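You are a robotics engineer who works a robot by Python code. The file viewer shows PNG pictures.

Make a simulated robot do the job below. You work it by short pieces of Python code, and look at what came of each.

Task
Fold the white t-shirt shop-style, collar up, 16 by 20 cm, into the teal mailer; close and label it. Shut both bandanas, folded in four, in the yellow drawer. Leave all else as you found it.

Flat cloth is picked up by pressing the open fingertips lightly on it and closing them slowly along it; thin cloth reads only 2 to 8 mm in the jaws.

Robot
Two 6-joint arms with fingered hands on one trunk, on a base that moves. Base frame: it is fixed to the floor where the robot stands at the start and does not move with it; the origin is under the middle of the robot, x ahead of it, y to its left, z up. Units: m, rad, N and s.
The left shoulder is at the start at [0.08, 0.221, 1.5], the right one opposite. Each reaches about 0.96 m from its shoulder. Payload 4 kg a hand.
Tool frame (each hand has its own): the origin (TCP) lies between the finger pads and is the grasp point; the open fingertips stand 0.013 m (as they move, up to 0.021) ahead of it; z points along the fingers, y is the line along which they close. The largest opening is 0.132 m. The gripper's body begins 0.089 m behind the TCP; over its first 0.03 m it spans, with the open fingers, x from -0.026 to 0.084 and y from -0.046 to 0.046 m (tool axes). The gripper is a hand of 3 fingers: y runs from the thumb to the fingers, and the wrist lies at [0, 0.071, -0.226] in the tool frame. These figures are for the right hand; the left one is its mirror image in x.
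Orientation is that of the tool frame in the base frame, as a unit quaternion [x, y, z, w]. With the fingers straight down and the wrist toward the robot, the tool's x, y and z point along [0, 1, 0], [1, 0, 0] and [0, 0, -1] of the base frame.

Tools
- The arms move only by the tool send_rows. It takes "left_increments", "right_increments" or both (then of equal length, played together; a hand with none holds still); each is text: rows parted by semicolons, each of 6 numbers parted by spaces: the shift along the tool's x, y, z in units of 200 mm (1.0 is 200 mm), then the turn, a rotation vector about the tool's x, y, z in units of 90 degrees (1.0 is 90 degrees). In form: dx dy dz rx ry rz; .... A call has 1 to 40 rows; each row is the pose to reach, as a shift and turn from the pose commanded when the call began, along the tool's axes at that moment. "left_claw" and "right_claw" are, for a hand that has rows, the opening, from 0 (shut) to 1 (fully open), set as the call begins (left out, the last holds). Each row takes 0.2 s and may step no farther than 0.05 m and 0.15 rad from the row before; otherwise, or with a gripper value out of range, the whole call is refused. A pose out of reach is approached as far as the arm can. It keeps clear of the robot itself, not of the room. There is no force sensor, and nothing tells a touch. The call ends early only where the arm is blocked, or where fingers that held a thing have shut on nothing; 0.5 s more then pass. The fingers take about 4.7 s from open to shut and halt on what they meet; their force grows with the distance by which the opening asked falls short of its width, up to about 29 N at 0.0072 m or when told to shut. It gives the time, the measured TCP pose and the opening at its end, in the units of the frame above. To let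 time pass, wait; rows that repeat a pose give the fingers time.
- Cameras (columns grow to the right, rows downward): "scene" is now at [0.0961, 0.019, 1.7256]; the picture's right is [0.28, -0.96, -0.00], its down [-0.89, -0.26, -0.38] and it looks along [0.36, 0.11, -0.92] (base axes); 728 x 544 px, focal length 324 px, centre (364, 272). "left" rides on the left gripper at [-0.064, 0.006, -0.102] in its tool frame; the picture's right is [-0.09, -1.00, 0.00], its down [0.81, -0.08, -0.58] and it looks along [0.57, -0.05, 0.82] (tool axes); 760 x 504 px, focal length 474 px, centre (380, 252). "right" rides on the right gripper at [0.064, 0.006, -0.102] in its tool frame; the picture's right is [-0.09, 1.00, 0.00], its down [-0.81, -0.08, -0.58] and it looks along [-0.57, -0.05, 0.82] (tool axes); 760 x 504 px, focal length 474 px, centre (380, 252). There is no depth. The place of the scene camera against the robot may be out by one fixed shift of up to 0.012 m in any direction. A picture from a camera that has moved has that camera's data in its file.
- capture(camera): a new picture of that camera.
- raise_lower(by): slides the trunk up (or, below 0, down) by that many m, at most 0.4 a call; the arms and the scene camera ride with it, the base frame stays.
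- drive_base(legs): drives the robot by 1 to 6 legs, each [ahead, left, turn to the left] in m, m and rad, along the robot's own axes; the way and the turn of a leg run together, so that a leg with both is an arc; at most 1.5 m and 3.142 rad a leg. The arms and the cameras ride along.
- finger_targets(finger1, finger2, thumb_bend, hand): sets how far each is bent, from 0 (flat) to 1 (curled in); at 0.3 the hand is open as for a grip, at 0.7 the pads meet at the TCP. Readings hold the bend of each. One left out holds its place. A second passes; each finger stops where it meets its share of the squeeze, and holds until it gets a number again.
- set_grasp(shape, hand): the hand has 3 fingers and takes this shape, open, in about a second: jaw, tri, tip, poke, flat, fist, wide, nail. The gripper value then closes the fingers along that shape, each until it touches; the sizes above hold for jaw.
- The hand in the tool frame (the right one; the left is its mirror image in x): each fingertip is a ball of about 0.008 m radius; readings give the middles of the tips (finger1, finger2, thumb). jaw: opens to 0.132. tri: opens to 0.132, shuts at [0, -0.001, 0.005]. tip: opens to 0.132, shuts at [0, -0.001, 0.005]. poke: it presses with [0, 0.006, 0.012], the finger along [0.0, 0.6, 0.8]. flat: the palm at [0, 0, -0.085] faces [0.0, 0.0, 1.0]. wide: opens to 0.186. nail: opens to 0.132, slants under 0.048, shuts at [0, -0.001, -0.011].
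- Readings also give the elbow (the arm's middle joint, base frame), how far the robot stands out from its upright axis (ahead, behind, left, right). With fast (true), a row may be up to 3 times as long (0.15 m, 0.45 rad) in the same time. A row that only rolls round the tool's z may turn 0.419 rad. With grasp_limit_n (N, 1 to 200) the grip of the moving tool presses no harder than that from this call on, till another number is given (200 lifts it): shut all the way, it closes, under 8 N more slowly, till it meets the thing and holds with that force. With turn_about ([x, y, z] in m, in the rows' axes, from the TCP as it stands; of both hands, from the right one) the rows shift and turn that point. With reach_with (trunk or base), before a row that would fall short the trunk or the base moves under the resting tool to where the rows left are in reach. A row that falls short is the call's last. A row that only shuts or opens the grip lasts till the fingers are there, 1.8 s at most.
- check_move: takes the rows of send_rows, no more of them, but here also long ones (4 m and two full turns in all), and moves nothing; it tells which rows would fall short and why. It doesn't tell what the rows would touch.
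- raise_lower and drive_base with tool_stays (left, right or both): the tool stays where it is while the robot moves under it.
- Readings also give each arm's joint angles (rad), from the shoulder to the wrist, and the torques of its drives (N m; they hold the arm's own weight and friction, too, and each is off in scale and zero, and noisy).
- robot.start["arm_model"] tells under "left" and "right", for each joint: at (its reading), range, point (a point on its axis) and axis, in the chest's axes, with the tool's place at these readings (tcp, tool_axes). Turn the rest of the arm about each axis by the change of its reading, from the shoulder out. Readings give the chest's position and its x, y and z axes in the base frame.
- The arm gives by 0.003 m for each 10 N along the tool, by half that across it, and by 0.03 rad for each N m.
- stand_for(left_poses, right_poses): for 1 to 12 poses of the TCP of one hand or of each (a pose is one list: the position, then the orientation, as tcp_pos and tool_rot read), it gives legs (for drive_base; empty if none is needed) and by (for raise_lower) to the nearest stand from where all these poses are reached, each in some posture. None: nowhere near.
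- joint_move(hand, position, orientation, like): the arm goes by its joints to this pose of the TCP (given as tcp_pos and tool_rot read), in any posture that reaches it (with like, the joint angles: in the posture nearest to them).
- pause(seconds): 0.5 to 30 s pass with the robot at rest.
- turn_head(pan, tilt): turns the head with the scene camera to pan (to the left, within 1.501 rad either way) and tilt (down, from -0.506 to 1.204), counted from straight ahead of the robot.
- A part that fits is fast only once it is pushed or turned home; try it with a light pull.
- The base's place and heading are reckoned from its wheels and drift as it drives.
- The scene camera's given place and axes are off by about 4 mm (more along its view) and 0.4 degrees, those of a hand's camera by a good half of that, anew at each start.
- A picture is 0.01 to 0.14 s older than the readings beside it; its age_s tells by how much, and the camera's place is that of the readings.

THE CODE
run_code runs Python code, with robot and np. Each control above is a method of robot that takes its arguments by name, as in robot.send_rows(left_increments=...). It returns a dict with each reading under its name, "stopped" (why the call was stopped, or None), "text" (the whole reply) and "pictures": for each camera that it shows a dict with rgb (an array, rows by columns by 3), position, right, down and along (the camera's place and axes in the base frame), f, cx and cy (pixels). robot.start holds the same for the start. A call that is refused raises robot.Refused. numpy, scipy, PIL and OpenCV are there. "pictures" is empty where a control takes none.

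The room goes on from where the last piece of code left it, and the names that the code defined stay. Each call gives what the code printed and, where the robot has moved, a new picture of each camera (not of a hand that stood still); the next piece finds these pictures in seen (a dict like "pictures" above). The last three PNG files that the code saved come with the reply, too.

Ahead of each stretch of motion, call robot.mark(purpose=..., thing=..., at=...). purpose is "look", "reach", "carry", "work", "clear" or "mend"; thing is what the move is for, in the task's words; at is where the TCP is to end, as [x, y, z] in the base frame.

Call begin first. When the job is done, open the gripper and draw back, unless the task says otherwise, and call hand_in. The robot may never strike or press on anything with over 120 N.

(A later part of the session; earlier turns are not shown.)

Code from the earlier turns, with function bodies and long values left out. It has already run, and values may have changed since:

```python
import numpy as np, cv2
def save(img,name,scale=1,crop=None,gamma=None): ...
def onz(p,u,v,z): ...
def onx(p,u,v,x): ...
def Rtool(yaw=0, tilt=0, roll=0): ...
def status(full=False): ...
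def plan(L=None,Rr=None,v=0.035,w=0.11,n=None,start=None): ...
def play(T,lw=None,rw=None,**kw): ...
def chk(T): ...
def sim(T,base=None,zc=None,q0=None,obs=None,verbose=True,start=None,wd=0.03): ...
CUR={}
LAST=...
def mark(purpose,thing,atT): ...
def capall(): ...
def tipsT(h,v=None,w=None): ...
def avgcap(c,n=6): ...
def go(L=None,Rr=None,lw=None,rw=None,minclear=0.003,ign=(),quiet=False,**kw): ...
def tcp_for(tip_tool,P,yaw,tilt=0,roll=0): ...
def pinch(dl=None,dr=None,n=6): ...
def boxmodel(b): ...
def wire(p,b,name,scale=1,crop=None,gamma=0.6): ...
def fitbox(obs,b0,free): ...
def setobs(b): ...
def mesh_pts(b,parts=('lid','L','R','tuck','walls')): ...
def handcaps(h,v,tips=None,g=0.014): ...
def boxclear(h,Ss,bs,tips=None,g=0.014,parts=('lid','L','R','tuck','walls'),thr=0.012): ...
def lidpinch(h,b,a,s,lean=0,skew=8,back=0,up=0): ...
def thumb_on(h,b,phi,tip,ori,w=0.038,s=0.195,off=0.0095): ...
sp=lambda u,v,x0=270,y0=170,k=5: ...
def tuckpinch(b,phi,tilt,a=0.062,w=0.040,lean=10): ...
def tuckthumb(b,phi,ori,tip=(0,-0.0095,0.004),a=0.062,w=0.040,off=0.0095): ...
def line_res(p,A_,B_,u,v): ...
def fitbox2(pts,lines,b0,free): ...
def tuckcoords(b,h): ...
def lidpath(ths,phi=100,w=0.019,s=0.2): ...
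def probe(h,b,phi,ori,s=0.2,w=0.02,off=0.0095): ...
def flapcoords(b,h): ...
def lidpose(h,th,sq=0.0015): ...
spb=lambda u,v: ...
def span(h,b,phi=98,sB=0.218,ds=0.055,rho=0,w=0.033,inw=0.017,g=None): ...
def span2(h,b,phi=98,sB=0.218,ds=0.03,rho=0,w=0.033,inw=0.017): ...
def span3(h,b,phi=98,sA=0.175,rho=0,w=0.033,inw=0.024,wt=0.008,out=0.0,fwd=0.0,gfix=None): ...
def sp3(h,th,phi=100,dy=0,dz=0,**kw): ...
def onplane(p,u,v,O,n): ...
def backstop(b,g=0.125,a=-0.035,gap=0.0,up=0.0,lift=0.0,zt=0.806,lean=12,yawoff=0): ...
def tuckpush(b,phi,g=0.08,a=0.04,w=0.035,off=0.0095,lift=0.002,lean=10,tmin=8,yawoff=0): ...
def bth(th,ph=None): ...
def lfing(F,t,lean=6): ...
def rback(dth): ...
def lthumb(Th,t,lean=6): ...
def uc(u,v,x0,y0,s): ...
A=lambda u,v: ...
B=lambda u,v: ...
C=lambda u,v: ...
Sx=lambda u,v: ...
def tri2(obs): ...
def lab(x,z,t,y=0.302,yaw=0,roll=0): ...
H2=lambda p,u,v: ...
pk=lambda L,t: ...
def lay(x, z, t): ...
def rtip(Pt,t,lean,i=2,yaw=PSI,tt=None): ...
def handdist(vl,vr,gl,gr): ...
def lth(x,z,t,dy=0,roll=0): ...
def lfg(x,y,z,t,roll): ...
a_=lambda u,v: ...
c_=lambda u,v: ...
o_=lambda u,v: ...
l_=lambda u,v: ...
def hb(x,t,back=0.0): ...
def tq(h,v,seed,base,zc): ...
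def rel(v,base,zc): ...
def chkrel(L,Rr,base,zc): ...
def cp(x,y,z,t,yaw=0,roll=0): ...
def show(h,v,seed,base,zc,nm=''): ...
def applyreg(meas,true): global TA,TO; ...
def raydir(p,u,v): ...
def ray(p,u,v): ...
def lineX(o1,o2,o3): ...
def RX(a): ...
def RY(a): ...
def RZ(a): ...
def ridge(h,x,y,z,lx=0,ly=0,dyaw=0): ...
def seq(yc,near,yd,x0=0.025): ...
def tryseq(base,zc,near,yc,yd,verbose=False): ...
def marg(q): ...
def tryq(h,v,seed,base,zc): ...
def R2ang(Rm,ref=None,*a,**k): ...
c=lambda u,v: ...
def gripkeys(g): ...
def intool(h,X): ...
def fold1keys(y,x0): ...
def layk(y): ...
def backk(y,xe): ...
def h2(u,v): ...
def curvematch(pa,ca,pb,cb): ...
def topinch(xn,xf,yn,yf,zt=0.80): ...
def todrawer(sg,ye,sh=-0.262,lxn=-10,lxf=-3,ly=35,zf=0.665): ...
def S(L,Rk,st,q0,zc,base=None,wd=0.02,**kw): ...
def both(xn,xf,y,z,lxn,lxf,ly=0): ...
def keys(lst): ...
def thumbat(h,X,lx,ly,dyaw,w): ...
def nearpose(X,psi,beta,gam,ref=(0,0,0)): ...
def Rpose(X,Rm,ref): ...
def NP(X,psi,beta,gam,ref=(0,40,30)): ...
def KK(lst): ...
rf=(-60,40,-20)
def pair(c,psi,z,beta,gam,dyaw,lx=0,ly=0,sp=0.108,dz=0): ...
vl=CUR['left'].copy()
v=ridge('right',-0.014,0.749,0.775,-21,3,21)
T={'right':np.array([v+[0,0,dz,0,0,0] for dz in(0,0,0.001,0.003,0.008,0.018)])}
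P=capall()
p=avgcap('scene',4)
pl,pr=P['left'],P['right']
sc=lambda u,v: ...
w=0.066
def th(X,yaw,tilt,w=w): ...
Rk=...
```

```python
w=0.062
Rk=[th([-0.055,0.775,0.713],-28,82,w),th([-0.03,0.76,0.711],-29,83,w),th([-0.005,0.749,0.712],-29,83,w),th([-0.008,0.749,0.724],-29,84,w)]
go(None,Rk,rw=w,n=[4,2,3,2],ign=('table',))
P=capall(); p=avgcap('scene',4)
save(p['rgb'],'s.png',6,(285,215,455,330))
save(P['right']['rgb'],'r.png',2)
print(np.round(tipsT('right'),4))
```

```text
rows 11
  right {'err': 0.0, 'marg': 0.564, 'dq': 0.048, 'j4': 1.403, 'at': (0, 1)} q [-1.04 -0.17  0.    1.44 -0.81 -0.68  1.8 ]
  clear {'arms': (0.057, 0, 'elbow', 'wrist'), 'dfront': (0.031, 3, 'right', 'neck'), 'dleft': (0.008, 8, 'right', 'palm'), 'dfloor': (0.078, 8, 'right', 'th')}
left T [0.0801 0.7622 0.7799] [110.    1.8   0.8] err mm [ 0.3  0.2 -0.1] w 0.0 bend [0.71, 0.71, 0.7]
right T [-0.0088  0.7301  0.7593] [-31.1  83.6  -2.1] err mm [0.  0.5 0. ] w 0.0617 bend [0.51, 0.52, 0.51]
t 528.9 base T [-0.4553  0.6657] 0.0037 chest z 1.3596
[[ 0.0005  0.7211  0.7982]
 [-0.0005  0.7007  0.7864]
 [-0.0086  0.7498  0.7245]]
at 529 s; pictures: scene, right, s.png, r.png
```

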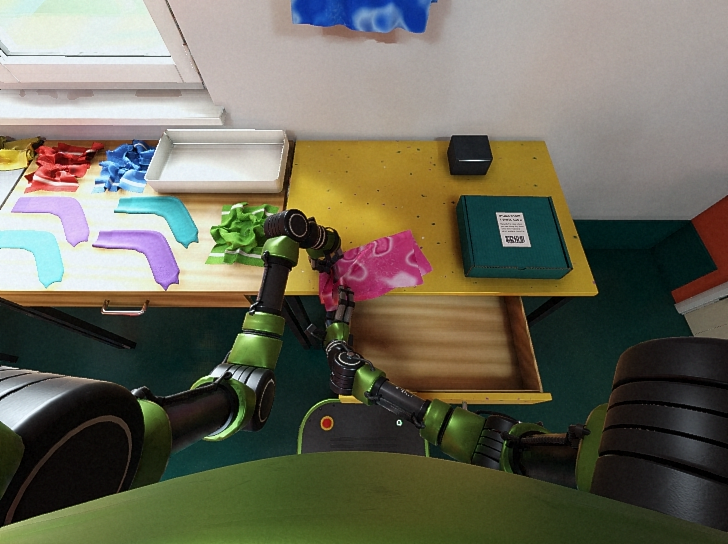

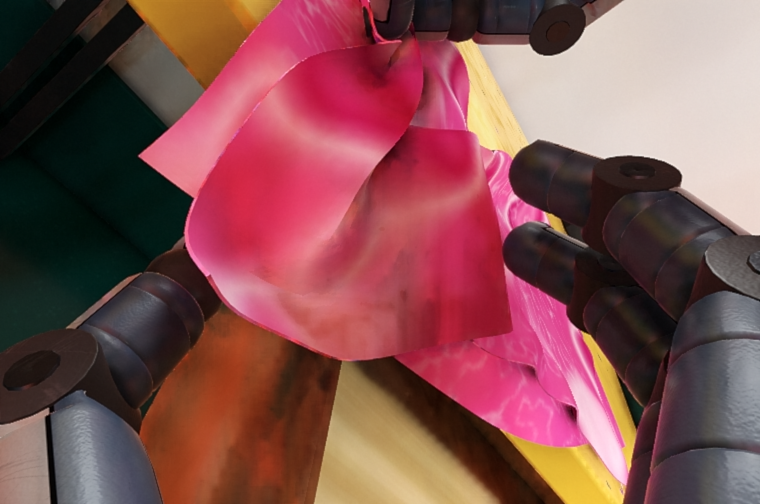

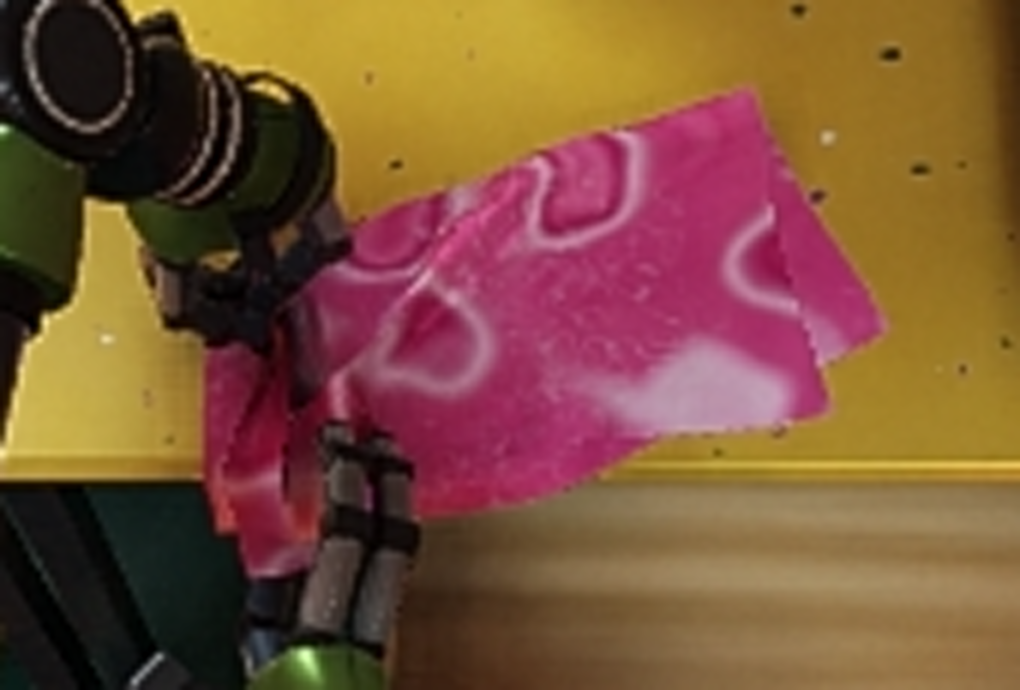

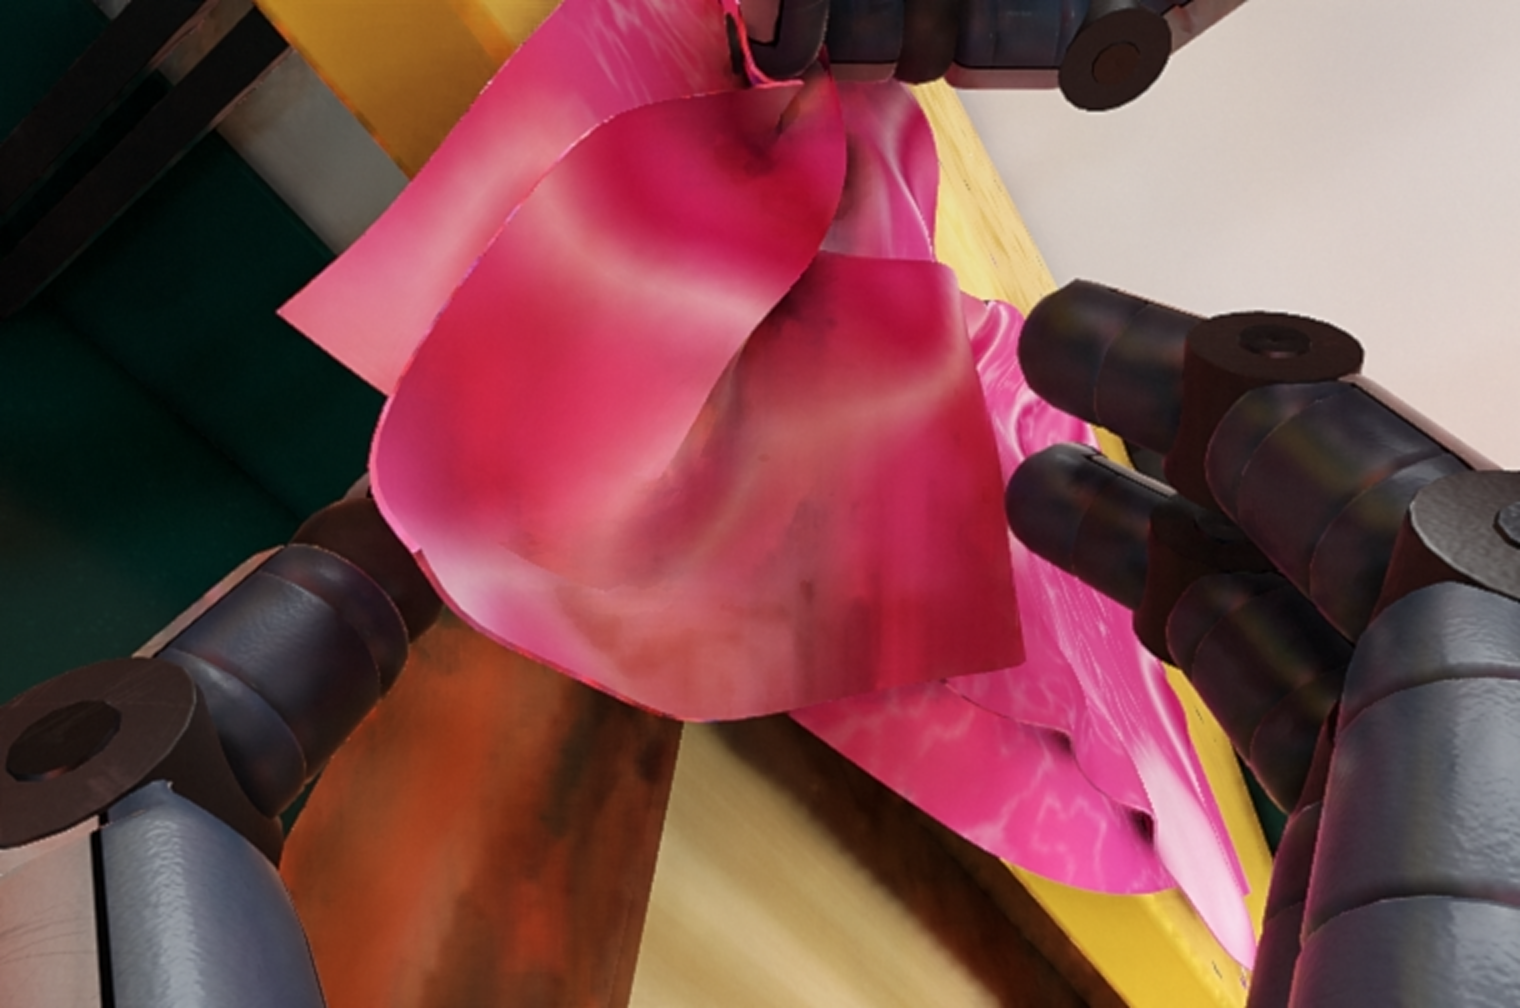

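```python
def HP(p_tool,X,head,tilt,roll=0,ref=(0,70,0)):
    Rm=RZ(head)@Rtool(0,tilt,0)@RZ(roll)
    return np.r_[np.array(X)-Rm@np.array(p_tool),R2ang(Rm,list(ref))]
print(np.round(RZ(30),2))
tp=[0,-(0.062/2+0.009),0.0045]
st={h:CUR[h].copy() for h in CUR}
for head,tilt in((-20,75),(-30,75),(-30,70)):
    v=HP(tp,[-0.009,0.749,0.728],head,tilt,ref=CUR['right'][3:]); print(head,tilt,np.round(v,3),np.round(tipsT('right',v,0.062),3).tolist())
    T=plan(None,[v]); sim(T,wd=0.062); chk(T)
print(LAST['right_elbow'])
```

```text
[[ 0.87 -0.5   0.  ]
 [ 0.5   0.87  0.  ]
 [ 0.    0.    1.  ]]
-20 75 [ -0.003   0.747   0.768 -54.583  65.186 -51.924] [[0.015, 0.753, 0.804], [0.007, 0.731, 0.804], [-0.009, 0.749, 0.728]]
rows 11
  right {'err': 0.0, 'marg': 0.632, 'dq': 0.091, 'j4': 1.286, 'at': (10, 6)} q [-1.11  0.12  0.    1.29 -0.62 -1.38  1.58]
  clear {'arms': (0.021, 10, 'fore', 'wrist'), 'table': (0.07, 10, 'right', 'cam'), 'dfront': (0.061, 0, 'right', 'neck'), 'dleft': (0.018, 0, 'right', 'palm')}
every row is in reach
right fingertips at the last pose, as now bent (base frame): [[0.24, 0.613, 0.804], [0.235, 0.589, 0.804], [0.216, 0.606, 0.728]]
-30 75 [ -0.004   0.746   0.768 -65.854  56.774 -61.813] [[0.015, 0.749, 0.804], [0.003, 0.728, 0.804], [-0.009, 0.749, 0.728]]
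rows 14
  right {'err': 0.0, 'marg': 0.557, 'dq': 0.084, 'j4': 1.153, 'at': (13, 6)} q [-1.11  0.22  0.    1.15 -0.61 -1.45  1.74]
  clear {'arms': (0.01, 12, 'fore', 'wrist'), 'table': (0.055, 13, 'right', 'cam'), 'dfront': (0.061, 0, 'right', 'neck'), 'dleft': (0.018, 0, 'right', 'palm')}
right hand would fall short: row 11, 12, 13, 14 (row 11: the arm would meet the other arm; short by 0.001 m and 0.052 rad; the last pose is in reach with the trunk moved by 0.05 m; with reach_with the robot looks for a place from which the rows are in reach)
right fingertips at the last pose, as now bent (base frame): [[0.241, 0.609, 0.804], [0.232, 0.587, 0.804], [0.216, 0.606, 0.728]]
-30 70 [ -0.001   0.744   0.767 -59.358  54.469 -53.948] [[0.021, 0.746, 0.802], [0.009, 0.725, 0.802], [-0.009, 0.749, 0.728]]
rows 13
  right {'err': 0.0, 'marg': 0.541, 'dq': 0.092, 'j4': 1.225, 'at': (12, 6)} q [-1.08  0.2   0.    1.22 -0.52 -1.47  1.67]
  clear {'arms': (-0.002, 12, 'fore', 'wrist'), 'table': (0.055, 12, 'right', 'cam'), 'dfront': (0.061, 0, 'right', 'neck'), 'dleft': (0.019, 0, 'right', 'palm')}
right hand would fall short: row 10, 11, 12, 13 (row 10: the arm would meet the other arm; short by 0.002 m and 0.07 rad; the last pose is in reach with the trunk moved by 0.05 m; with reach_with the robot looks for a place from which the rows are in reach)
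right fingertips at the last pose, as now bent (base frame): [[0.247, 0.606, 0.802], [0.238, 0.584, 0.802], [0.216, 0.606, 0.728]]
[-0.112, 0.231, 0.983]
at 529 s; pictures: scene
```

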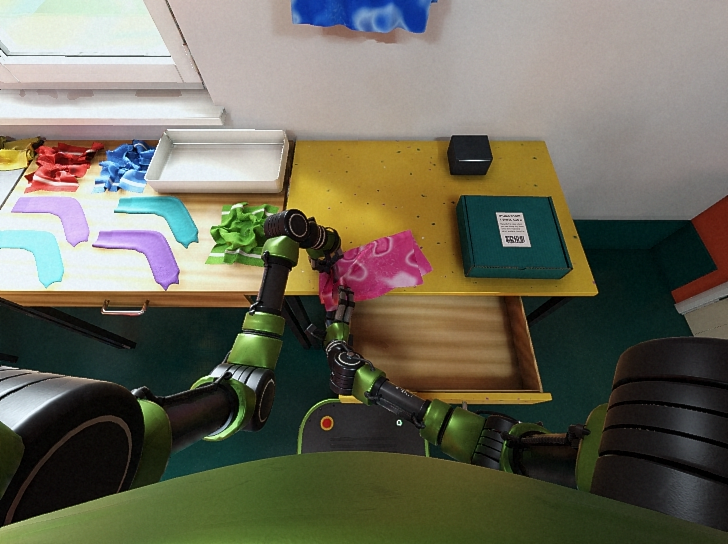

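```python
from scipy.spatial.transform import Rotation as SR, Slerp
def RM(v): return Rtool(*v[3:6])
def srows(v0,keys,n,pt=(0,0,0.005)):
    pt=np.array(pt,float); out=[]; prev=np.array(v0,float)
    for k,m in zip(keys,n):
        k=np.array(k,float); R0,R1=RM(prev),RM(k); X0,X1=prev[:3]+R0@pt,k[:3]+R1@pt
        sl=Slerp([0,1],SR.from_matrix([R0,R1])); ref=prev[3:]
        for f in np.linspace(0,1,m+1)[1:]:
            Rm=sl(f).as_matrix(); a=R2ang(Rm,list(ref)); ref=a
            out.append(np.r_[X0+f*(X1-X0)-Rm@pt,a])
        prev=out[-1]
    return np.array(out)
def gos(T,lw=None,rw=None,ign=(),minclear=0.003,quiet=False,**kw):
    wd=max(lw if lw is not None else LAST['left_gripper_width'],rw if rw is not None else LAST['right_gripper_width'])
    q,res,m=sim(T,wd=wd,verbose=not quiet)
    assert all(res[h]['err']<2e-3 for h in T),'unreachable'
    assert all(x[0]>minclear for k,x in m.items() if k not in ign),'too close'
    r=play(T,lw=lw,rw=rw,**kw); status(); return r
print(np.abs(RM(HP(tp,[0,0,0],-30,75,0))-RZ(-30)@Rtool(0,75,0)).max())
for head,tilt,roll in((-28,82,15),(-28,82,-15),(-35,85,20),(-35,85,-20),(-35,88,0)):
    v=HP(tp,[-0.010,0.750,0.733],head,tilt,roll,ref=CUR['right'][3:]); print('==',head,tilt,roll,np.round(tipsT('right',v,0.062),3).tolist())
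    T={'right':srows(CUR['right'],[v],[6],tp)}; sim(T,wd=0.062); chk(T)
```

```text
3.068728044763867e-16
== -28 82 15 [[-0.004, 0.737, 0.812], [-0.016, 0.717, 0.805], [-0.01, 0.75, 0.733]]
rows 6
  right {'err': 0.0, 'marg': 0.7, 'dq': 0.127, 'j4': 1.185, 'at': (5, 1)} q [-1.17  0.14  0.    1.18 -0.79 -1.29  2.01]
  clear {'arms': (0.035, 5, 'fore', 'wrist'), 'table': (0.073, 5, 'right', 'cam'), 'dfront': (0.061, 0, 'right', 'neck'), 'dleft': (0.025, 0, 'right', 'palm')}
every row is in reach
right fingertips at the last pose, as now bent (base frame): [[0.224, 0.594, 0.811], [0.215, 0.573, 0.805], [0.215, 0.607, 0.733]]
== -28 82 -15 [[0.014, 0.773, 0.805], [0.004, 0.752, 0.812], [-0.01, 0.75, 0.733]]
rows 6
  right {'err': 0.0, 'marg': 0.454, 'dq': 0.198, 'j4': 0.923, 'at': (5, 6)} q [-1.16  0.33  0.    0.92 -0.71 -1.55  1.64]
  clear {'arms': (0.021, 5, 'elbow', 'fore'), 'table': (0.053, 5, 'right', 'cam'), 'dfront': (0.067, 0, 'right', 'neck'), 'dleft': (0.029, 0, 'right', 'palm')}
every row is in reach
right fingertips at the last pose, as now bent (base frame): [[0.237, 0.633, 0.805], [0.23, 0.611, 0.811], [0.215, 0.607, 0.733]]
== -35 85 20 [[-0.013, 0.733, 0.811], [-0.027, 0.715, 0.803], [-0.01, 0.75, 0.733]]
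rows 6
  right {'err': 0.0, 'marg': 0.68, 'dq': 0.136, 'j4': 1.038, 'at': (5, 1)} q [-1.19  0.22  0.    1.04 -0.87 -1.31  2.24]
  clear {'arms': (0.035, 5, 'elbow', 'fore'), 'table': (0.068, 5, 'right', 'cam'), 'dfront': (0.059, 0, 'right', 'wrist'), 'dleft': (0.026, 0, 'right', 'palm')}
every row is in reach
right fingertips at the last pose, as now bent (base frame): [[0.215, 0.589, 0.811], [0.204, 0.569, 0.803], [0.215, 0.607, 0.733]]
== -35 85 -20 [[0.017, 0.778, 0.803], [0.005, 0.759, 0.811], [-0.01, 0.75, 0.733]]
rows 6
  right {'err': 0.0, 'marg': 0.442, 'dq': 0.363, 'j4': 0.543, 'at': (5, 6)} q [-1.15  0.53  0.    0.54 -0.71 -1.57  1.78]
  clear {'arms': (0.002, 5, 'fore', 'fore'), 'table': (0.038, 5, 'right', 'cam'), 'dfront': (0.069, 0, 'right', 'neck'), 'dleft': (0.031, 0, 'right', 'palm')}
right hand would fall short: row 6 (row 6: the arm would meet the other arm; short by 0.003 m and 0.07 rad; no clear posture reaches the last pose from here; it does with the base 0.071 m ahead and 0.071 to the left; it does with the tool turned by [0.052, 0.07, 0.244] rad about the base axes; with reach_with the robot looks for a place from which the rows are in reach)
right fingertips at the last pose, as now bent (base frame): [[0.239, 0.637, 0.803], [0.23, 0.617, 0.811], [0.215, 0.607, 0.733]]
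== -35 88 0 [[-0.0, 0.758, 0.812], [-0.014, 0.738, 0.812], [-0.01, 0.75, 0.733]]
rows 6
  right {'err': 0.0, 'marg': 0.545, 'dq': 0.204, 'j4': 0.803, 'at': (5, 6)} q [-1.18  0.37  0.    0.8  -0.81 -1.46  2.01]
  clear {'arms': (0.019, 5, 'elbow', 'fore'), 'table': (0.049, 5, 'right', 'cam'), 'dfront': (0.063, 0, 'right', 'neck'), 'dleft': (0.028, 0, 'right', 'palm')}
every row is in reach
right fingertips at the last pose, as now bent (base frame): [[0.224, 0.616, 0.812], [0.213, 0.594, 0.812], [0.215, 0.607, 0.733]]
at 529 s; pictures: scene
```

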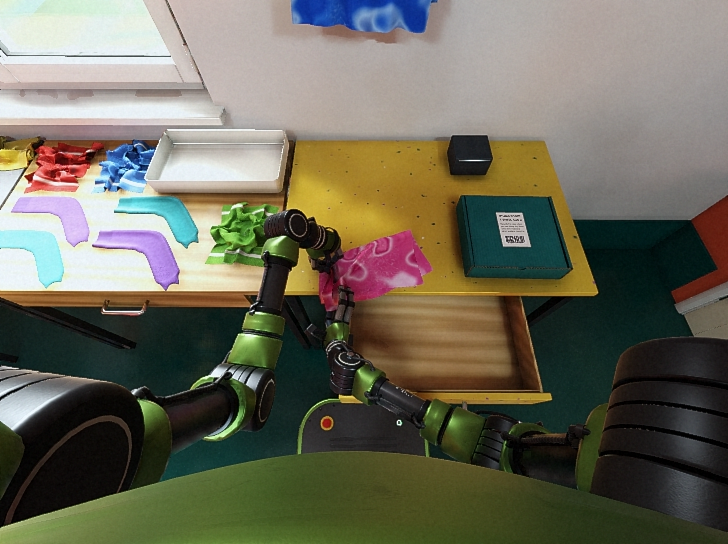

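```python
v=HP(tp,[-0.010,0.753,0.738],-35,84,15,ref=CUR['right'][3:])
gos({'right':srows(CUR['right'],[v],[7],tp)},ign=('table',))
P=capall()
save(P['right']['rgb'],'r.png',2)
save(P['left']['rgb'],'l.png',2,None,0.7)
print(np.round(tipsT('right'),4))
```

```text
rows 7
  right {'err': 0.0, 'marg': 0.641, 'dq': 0.129, 'j4': 1.047, 'at': (6, 6)} q [-1.18  0.24  0.    1.05 -0.82 -1.37  2.14]
  clear {'arms': (0.027, 6, 'elbow', 'fore'), 'table': (0.066, 6, 'right', 'cam'), 'dfront': (0.061, 0, 'right', 'neck'), 'dleft': (0.026, 0, 'right', 'palm')}
left T [0.0802 0.7627 0.7799] [110.    1.8   0.8] err mm [ 0.4  0.7 -0.1] w 0.0 bend [0.71, 0.71, 0.7]
right T [-0.016   0.7457  0.7764] [-96.1  54.1 -79.3] err mm [ 0.3  0.9 -0.5] w 0.0617 bend [0.51, 0.52, 0.51]
t 531.0 base T [-0.4553  0.6657] 0.0037 chest z 1.3596
[[-0.0077  0.741   0.8163]
 [-0.0212  0.7227  0.8098]
 [-0.01    0.7545  0.7378]]
at 531 s; pictures: scene, right, r.png, l.png
```

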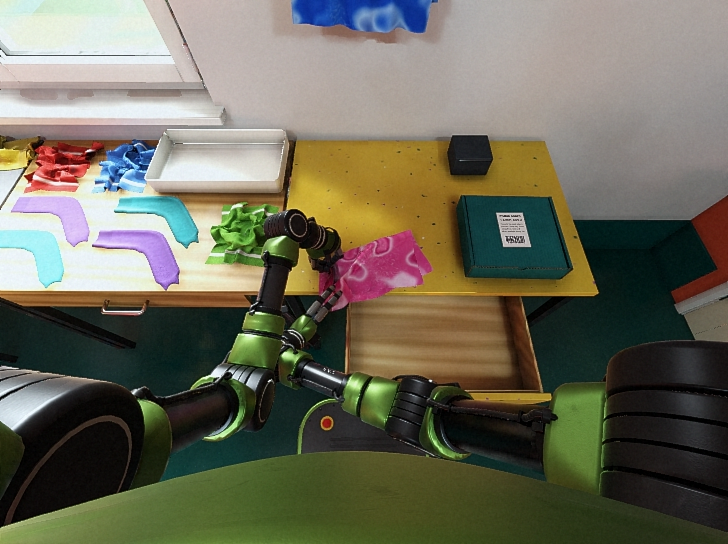

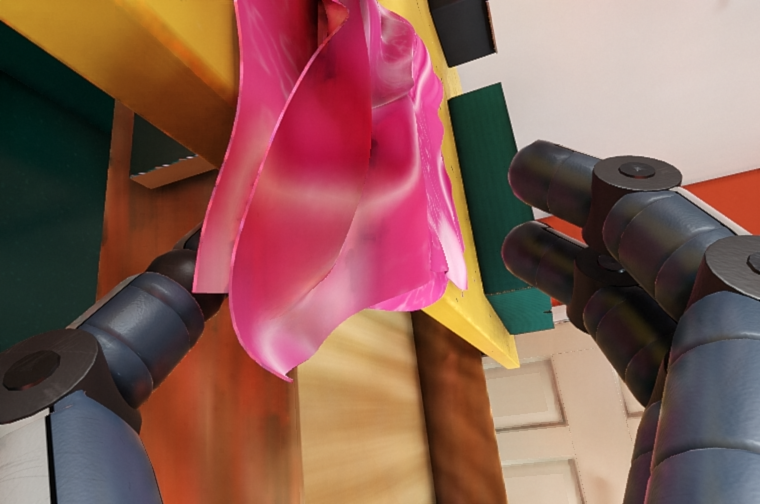

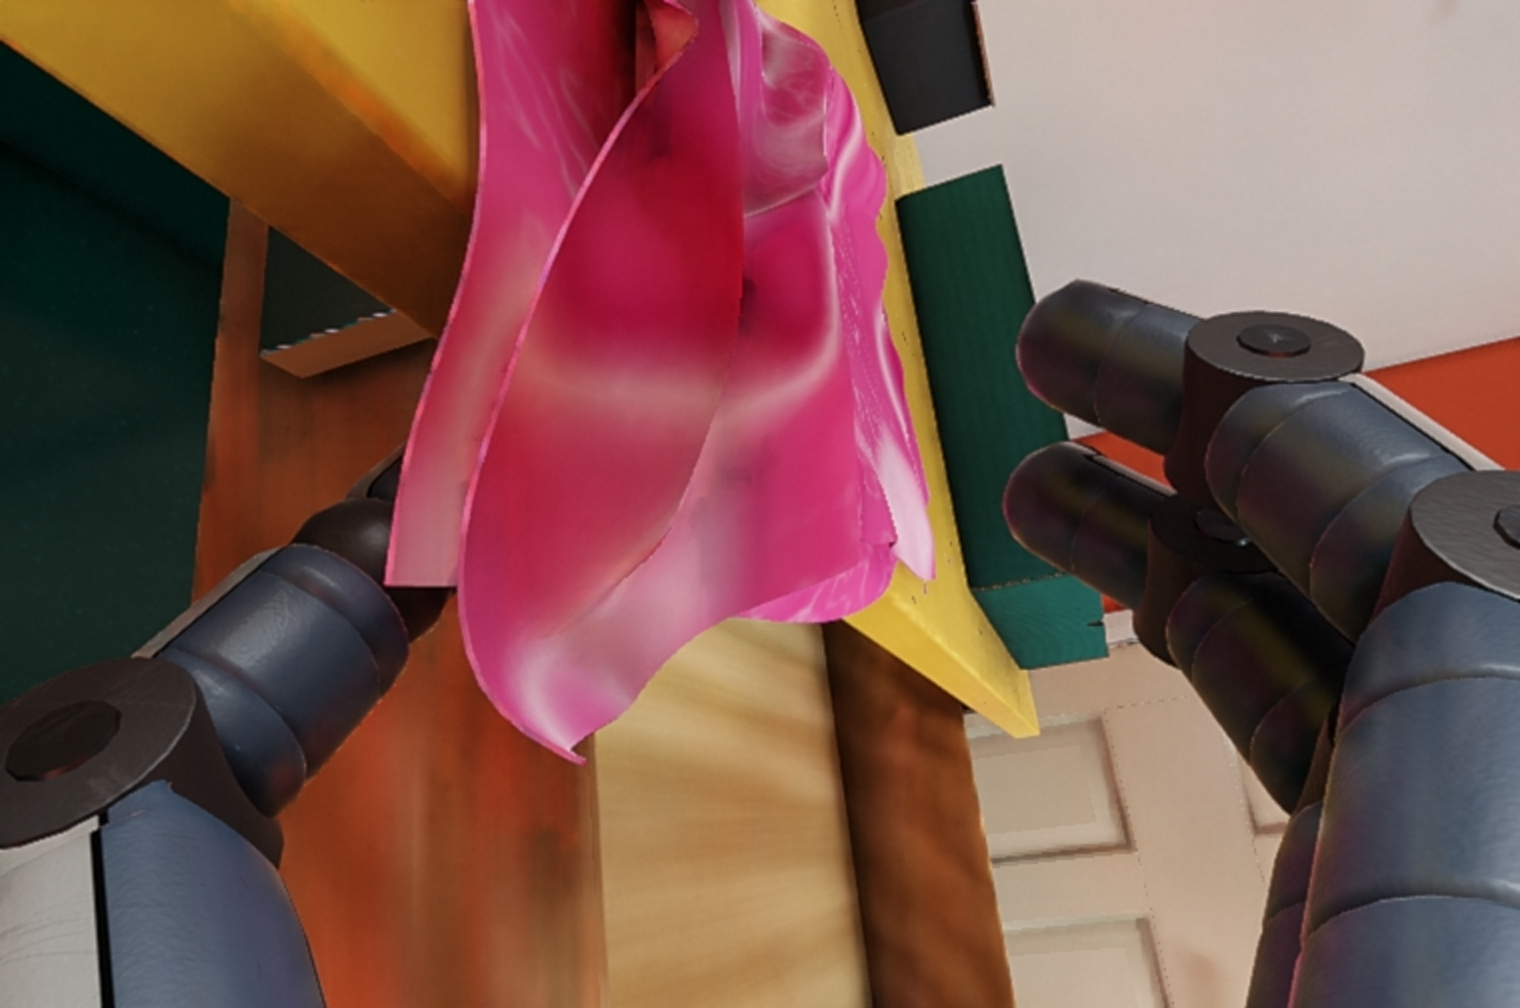

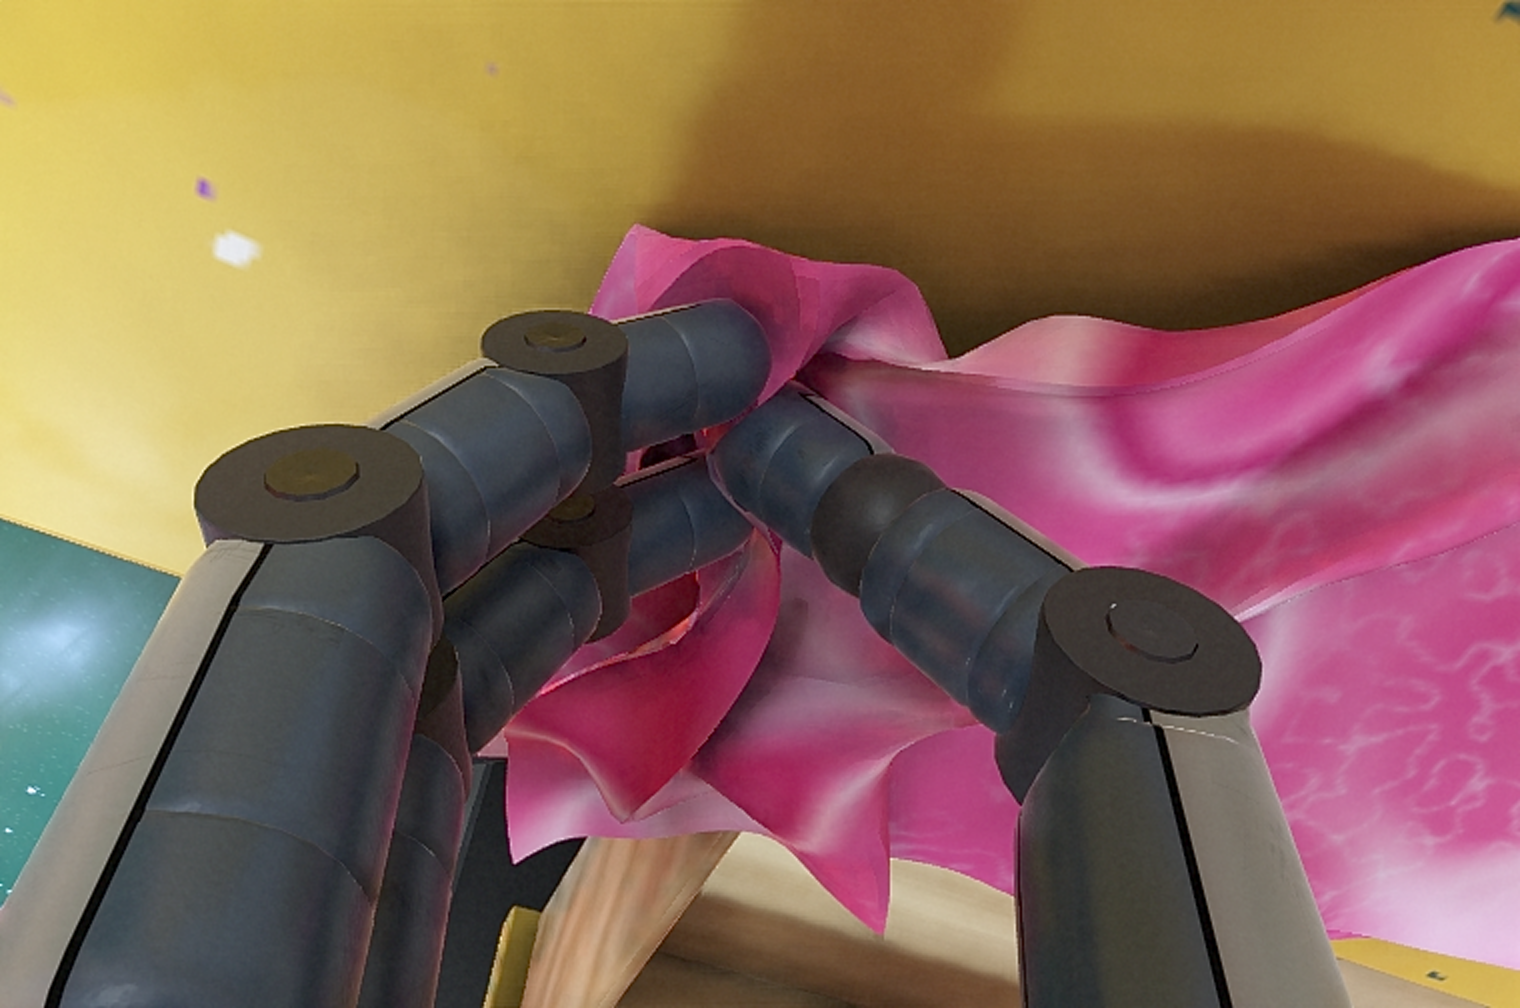

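```python
pinch(None,[0,0.002,-0.003],n=9)
P=capall()
save(P['right']['rgb'],'r.png',2)
save(P['left']['rgb'],'l.png',2,None,0.7)
print(np.round(tipsT('right'),4),np.round(tipsT('left'),4))
```

```text
left T [0.0801 0.7625 0.7801] [110.    1.8   0.8] err mm [0.2 0.5 0.1] w 0.0 bend [0.71, 0.71, 0.7]
right T [-0.0157  0.7474  0.7737] [-96.2  54.1 -79.4] err mm [ 0.6  0.7 -0.2] w 0.0 bend [0.71, 0.71, 0.7]
t 536.4 base T [-0.4553  0.6657] 0.0037 chest z 1.3596
right gap mm [11.   9.9]
[[-0.0047  0.753   0.7818]
 [-0.0172  0.7328  0.7742]
 [-0.0114  0.7454  0.7678]] [[0.0901 0.7717 0.7756]
 [0.067  0.7633 0.7748]
 [0.0817 0.7572 0.7759]]
at 536 s; pictures: scene, right, r.png, l.png
```

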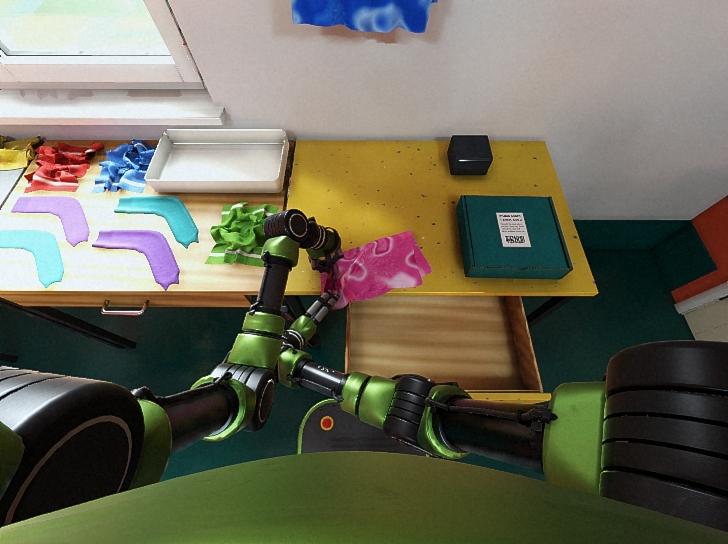

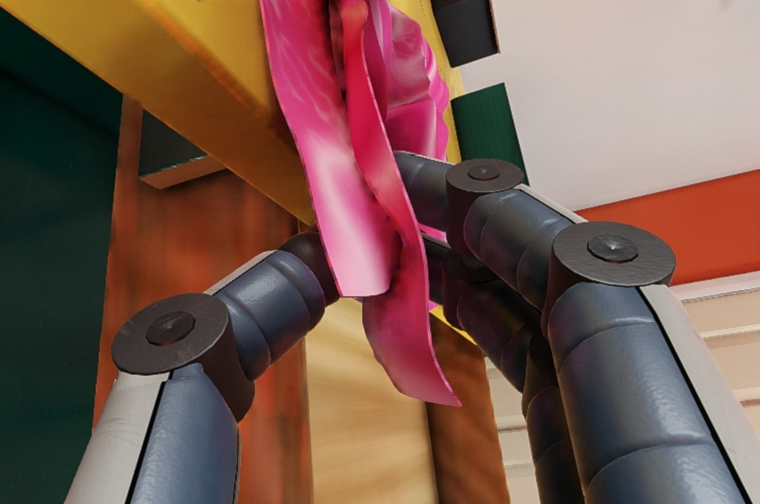

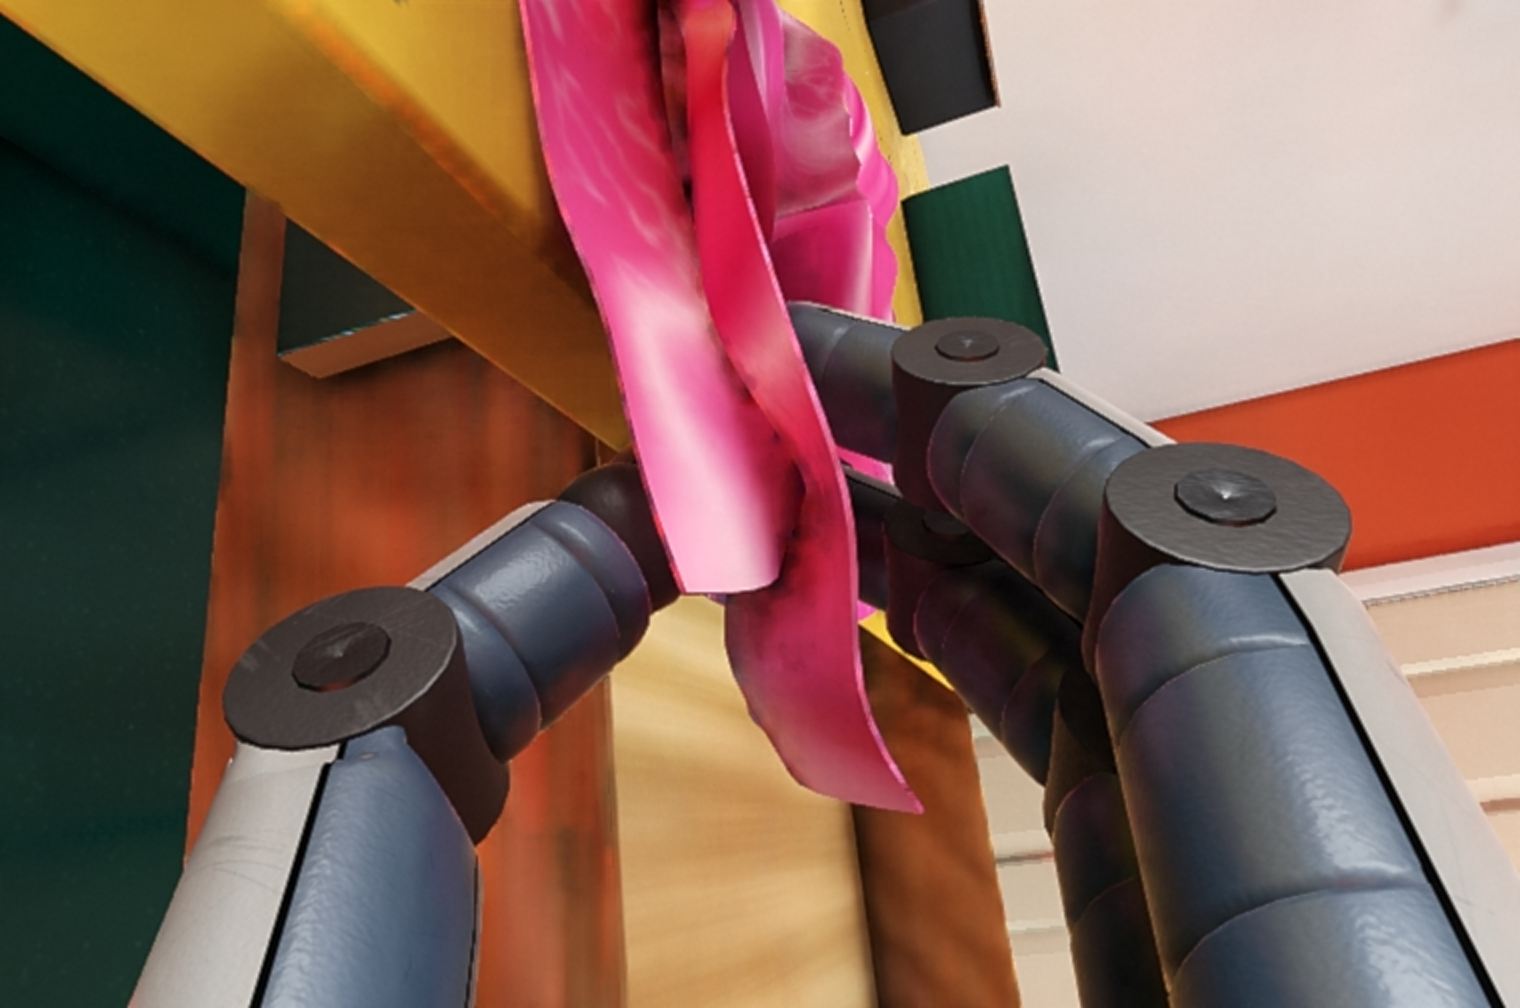

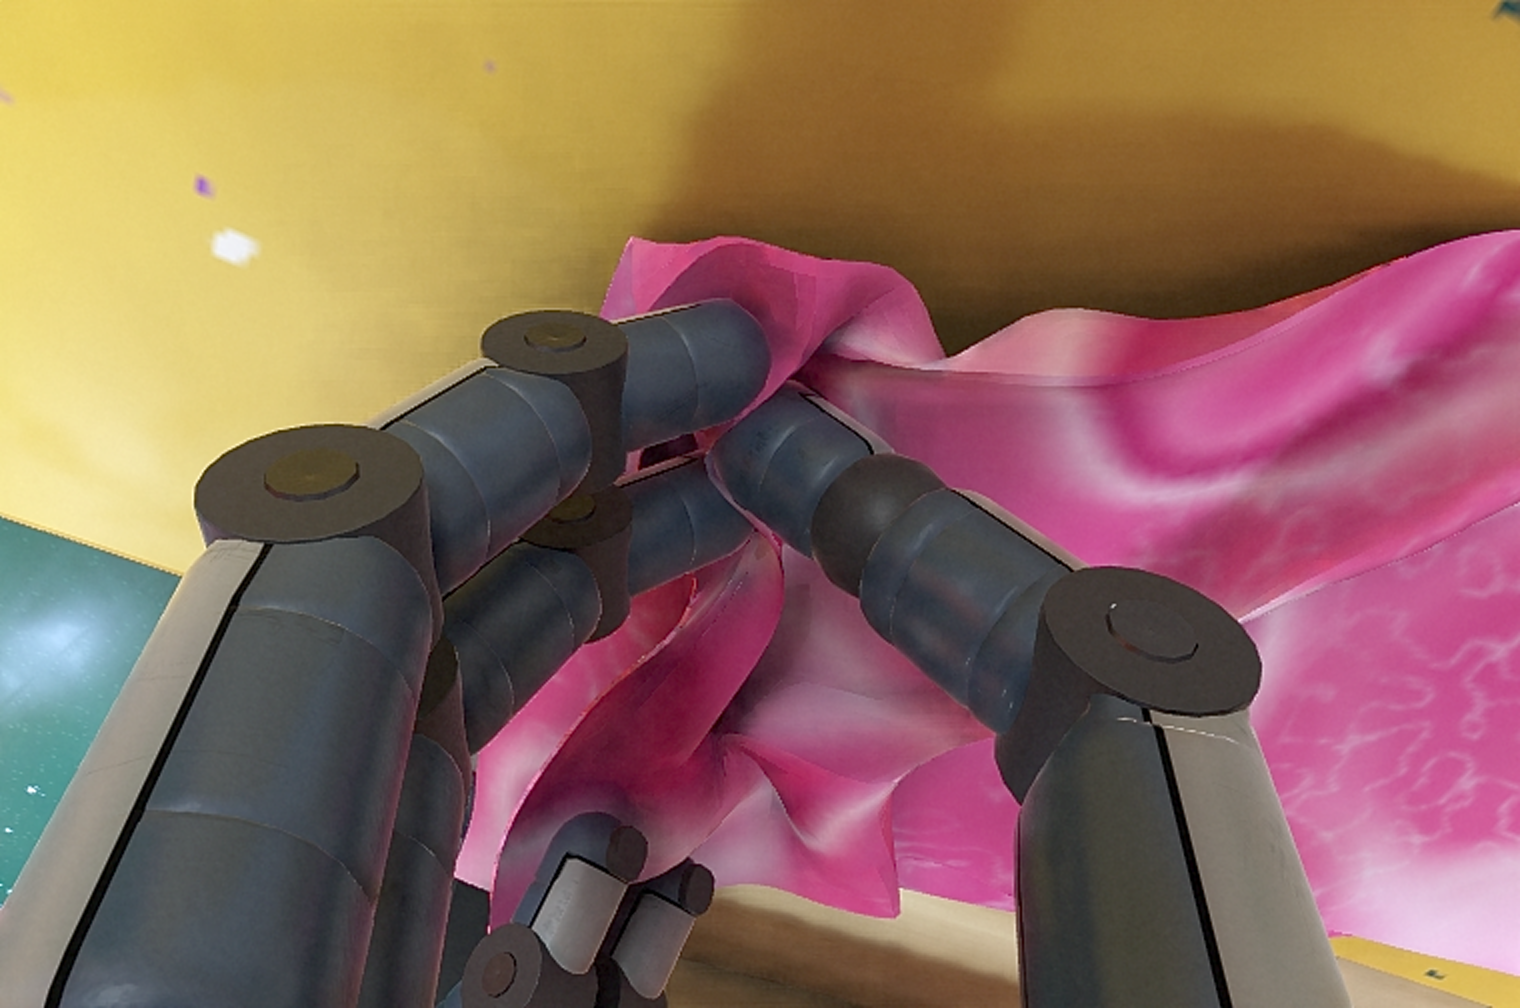

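```python
def prow(lst,n,st=None):
    st=st or CUR
    L,Rk=KK(lst)
    return {'left':srows(st['left'],L,n),'right':srows(st['right'],Rk,n)}
lst=[pair((-0.008,0.725),12,0.805,30,47,18,-2,sp=0.097,dz=-0.004),pair((0.0,0.69),10,0.855,60,47,14,-4,sp=0.101,dz=-0.008),pair((0.015,0.635),6,0.935,85,47,8,-8,sp=0.104,dz=-0.012)]
T=prow(lst,[3,5,5])
chk(T)
mark('carry','pink bandana',[0.067,0.64,0.935])
gos(T,ign=('table',))
P=capall(); p=avgcap('scene',4)
save(p['rgb'],'s.png',5,(270,190,470,330))
save(P['right']['rgb'],'r.png',2)
save(P['left']['rgb'],'l.png',2,None,0.7)
```

```text
right hand would fall short: row 2, 3, 4, 5, 6, 7, 8, 9, 10, 11 (row 2: the arm would meet the other arm; short by 0.015 m and 0.122 rad; another posture of the arm reaches the last pose; with reach_with the robot looks for a place from which the rows are in reach)
left fingertips at the last pose, as now bent (base frame): [[0.367, 0.529, 0.925], [0.345, 0.521, 0.921], [0.359, 0.516, 0.924]]
right fingertips at the last pose, as now bent (base frame): [[0.266, 0.493, 0.943], [0.251, 0.488, 0.925], [0.255, 0.5, 0.934]]
rows 13
  left {'err': 0.0, 'marg': 0.423, 'dq': 0.03, 'j4': 1.616, 'at': (12, 6)} q [-0.37  0.36  0.    1.72  0.54 -1.58  2.17]
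  right {'err': 0.0, 'marg': 0.264, 'dq': 0.219, 'j4': 1.219, 'at': (12, 4)} q [-0.46 -0.25  0.    2.3   0.4  -1.24  1.65]
  clear {'arms': (-0.008, 2, 'fore', 'wrist'), 'table': (0.078, 0, 'right', 'cam'), 'dleft': (0.056, 0, 'right', 'th')}
Traceback (most recent call last):
  File "code294", line 9, in <module>
    gos(T,ign=('table',))
    ~~~^^^^^^^^^^^^^^^^^^
  File "code291", line 17, in gos
    assert all(x[0]>minclear for k,x in m.items() if k not in ign),'too close'
           ~~~^^^^^^^^^^^^^^^^^^^^^^^^^^^^^^^^^^^^^^^^^^^^^^^^^^^^
AssertionError: too close
at 536 s; pictures: scene
```

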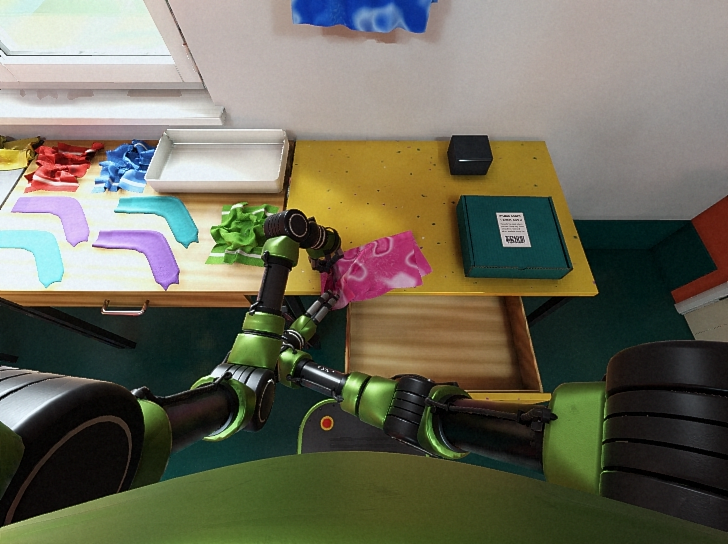

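```python
def pair2(c,psi,z,psin,beta,gam,dyaw,lx=0,ly=0,sp=0.104,dz=0):
    s=np.array([np.cos(np.radians(psi)),np.sin(np.radians(psi))]); f=np.array(c)+sp*s
    return ridge('left',f[0],f[1],z+dz,lx,ly,dyaw),NP([c[0],c[1],z],psin,beta,gam,rf)
lst=[pair2((-0.008,0.725),12,0.805,18,42,36,18,-2,3,sp=0.097,dz=-0.004),pair2((0.0,0.69),10,0.855,20,75,38,14,-4,4,sp=0.101,dz=-0.008),pair2((0.015,0.635),6,0.935,8,88,47,8,-8,0,sp=0.104,dz=-0.012)]
T=prow(lst,[5,5,5])
chk(T); q,res,m=sim(T,wd=0)
```

```text
every row is in reach
left fingertips at the last pose, as now bent (base frame): [[0.367, 0.529, 0.925], [0.345, 0.521, 0.921], [0.359, 0.516, 0.924]]
right fingertips at the last pose, as now bent (base frame): [[0.266, 0.493, 0.943], [0.251, 0.488, 0.925], [0.255, 0.5, 0.934]]
rows 15
  left {'err': 0.0, 'marg': 0.423, 'dq': 0.035, 'j4': 1.614, 'at': (14, 6)} q [-0.37  0.36  0.    1.72  0.54 -1.58  2.17]
  right {'err': 0.0, 'marg': 0.265, 'dq': 0.224, 'j4': 1.224, 'at': (14, 4)} q [-0.41 -0.26  0.    2.3   0.51 -1.23  1.58]
  clear {'arms': (0.019, 1, 'fore', 'wrist'), 'table': (0.079, 0, 'right', 'cam'), 'dleft': (0.054, 0, 'right', 'th')}
at 536 s; pictures: scene
```

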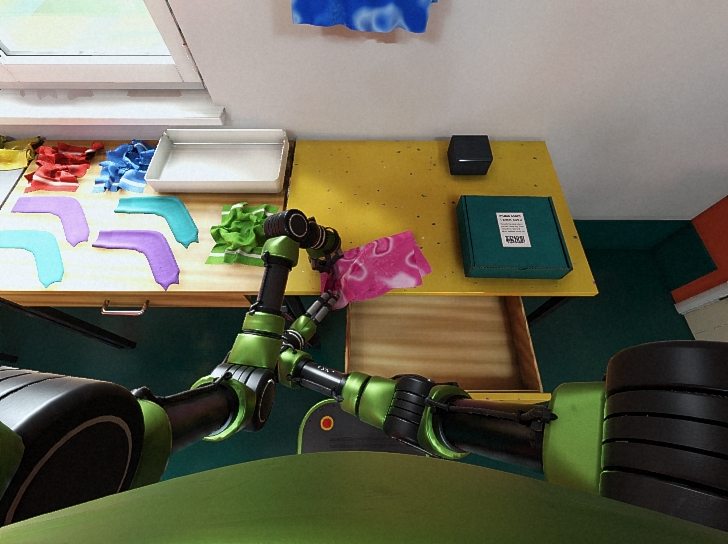

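```python
mark('carry','pink bandana',[0.067,0.64,0.935])
gos(T,ign=('table',),quiet=True)
P=capall(); p=avgcap('scene',4)
save(p['rgb'],'s.png',5,(270,190,470,330))
save(P['right']['rgb'],'r.png',2)
save(P['left']['rgb'],'l.png',2,None,0.7)
```

```text
left T [0.1159 0.6449 0.9284] [98.3  7.3  1.1] err mm [-1.9 -0.9  0.4] w 0.0 bend [0.72, 0.71, 0.7]
right T [0.0145 0.6334 0.939 ] [-79.3  43.1   5.4] err mm [ 2.9 -1.2  0.3] w 0.0 bend [0.7, 0.71, 0.7]
t 540.0 base T [-0.4553  0.6657] 0.0037 chest z 1.3595
at 541 s; pictures: scene, right, left, s.png, r.png, l.png
```

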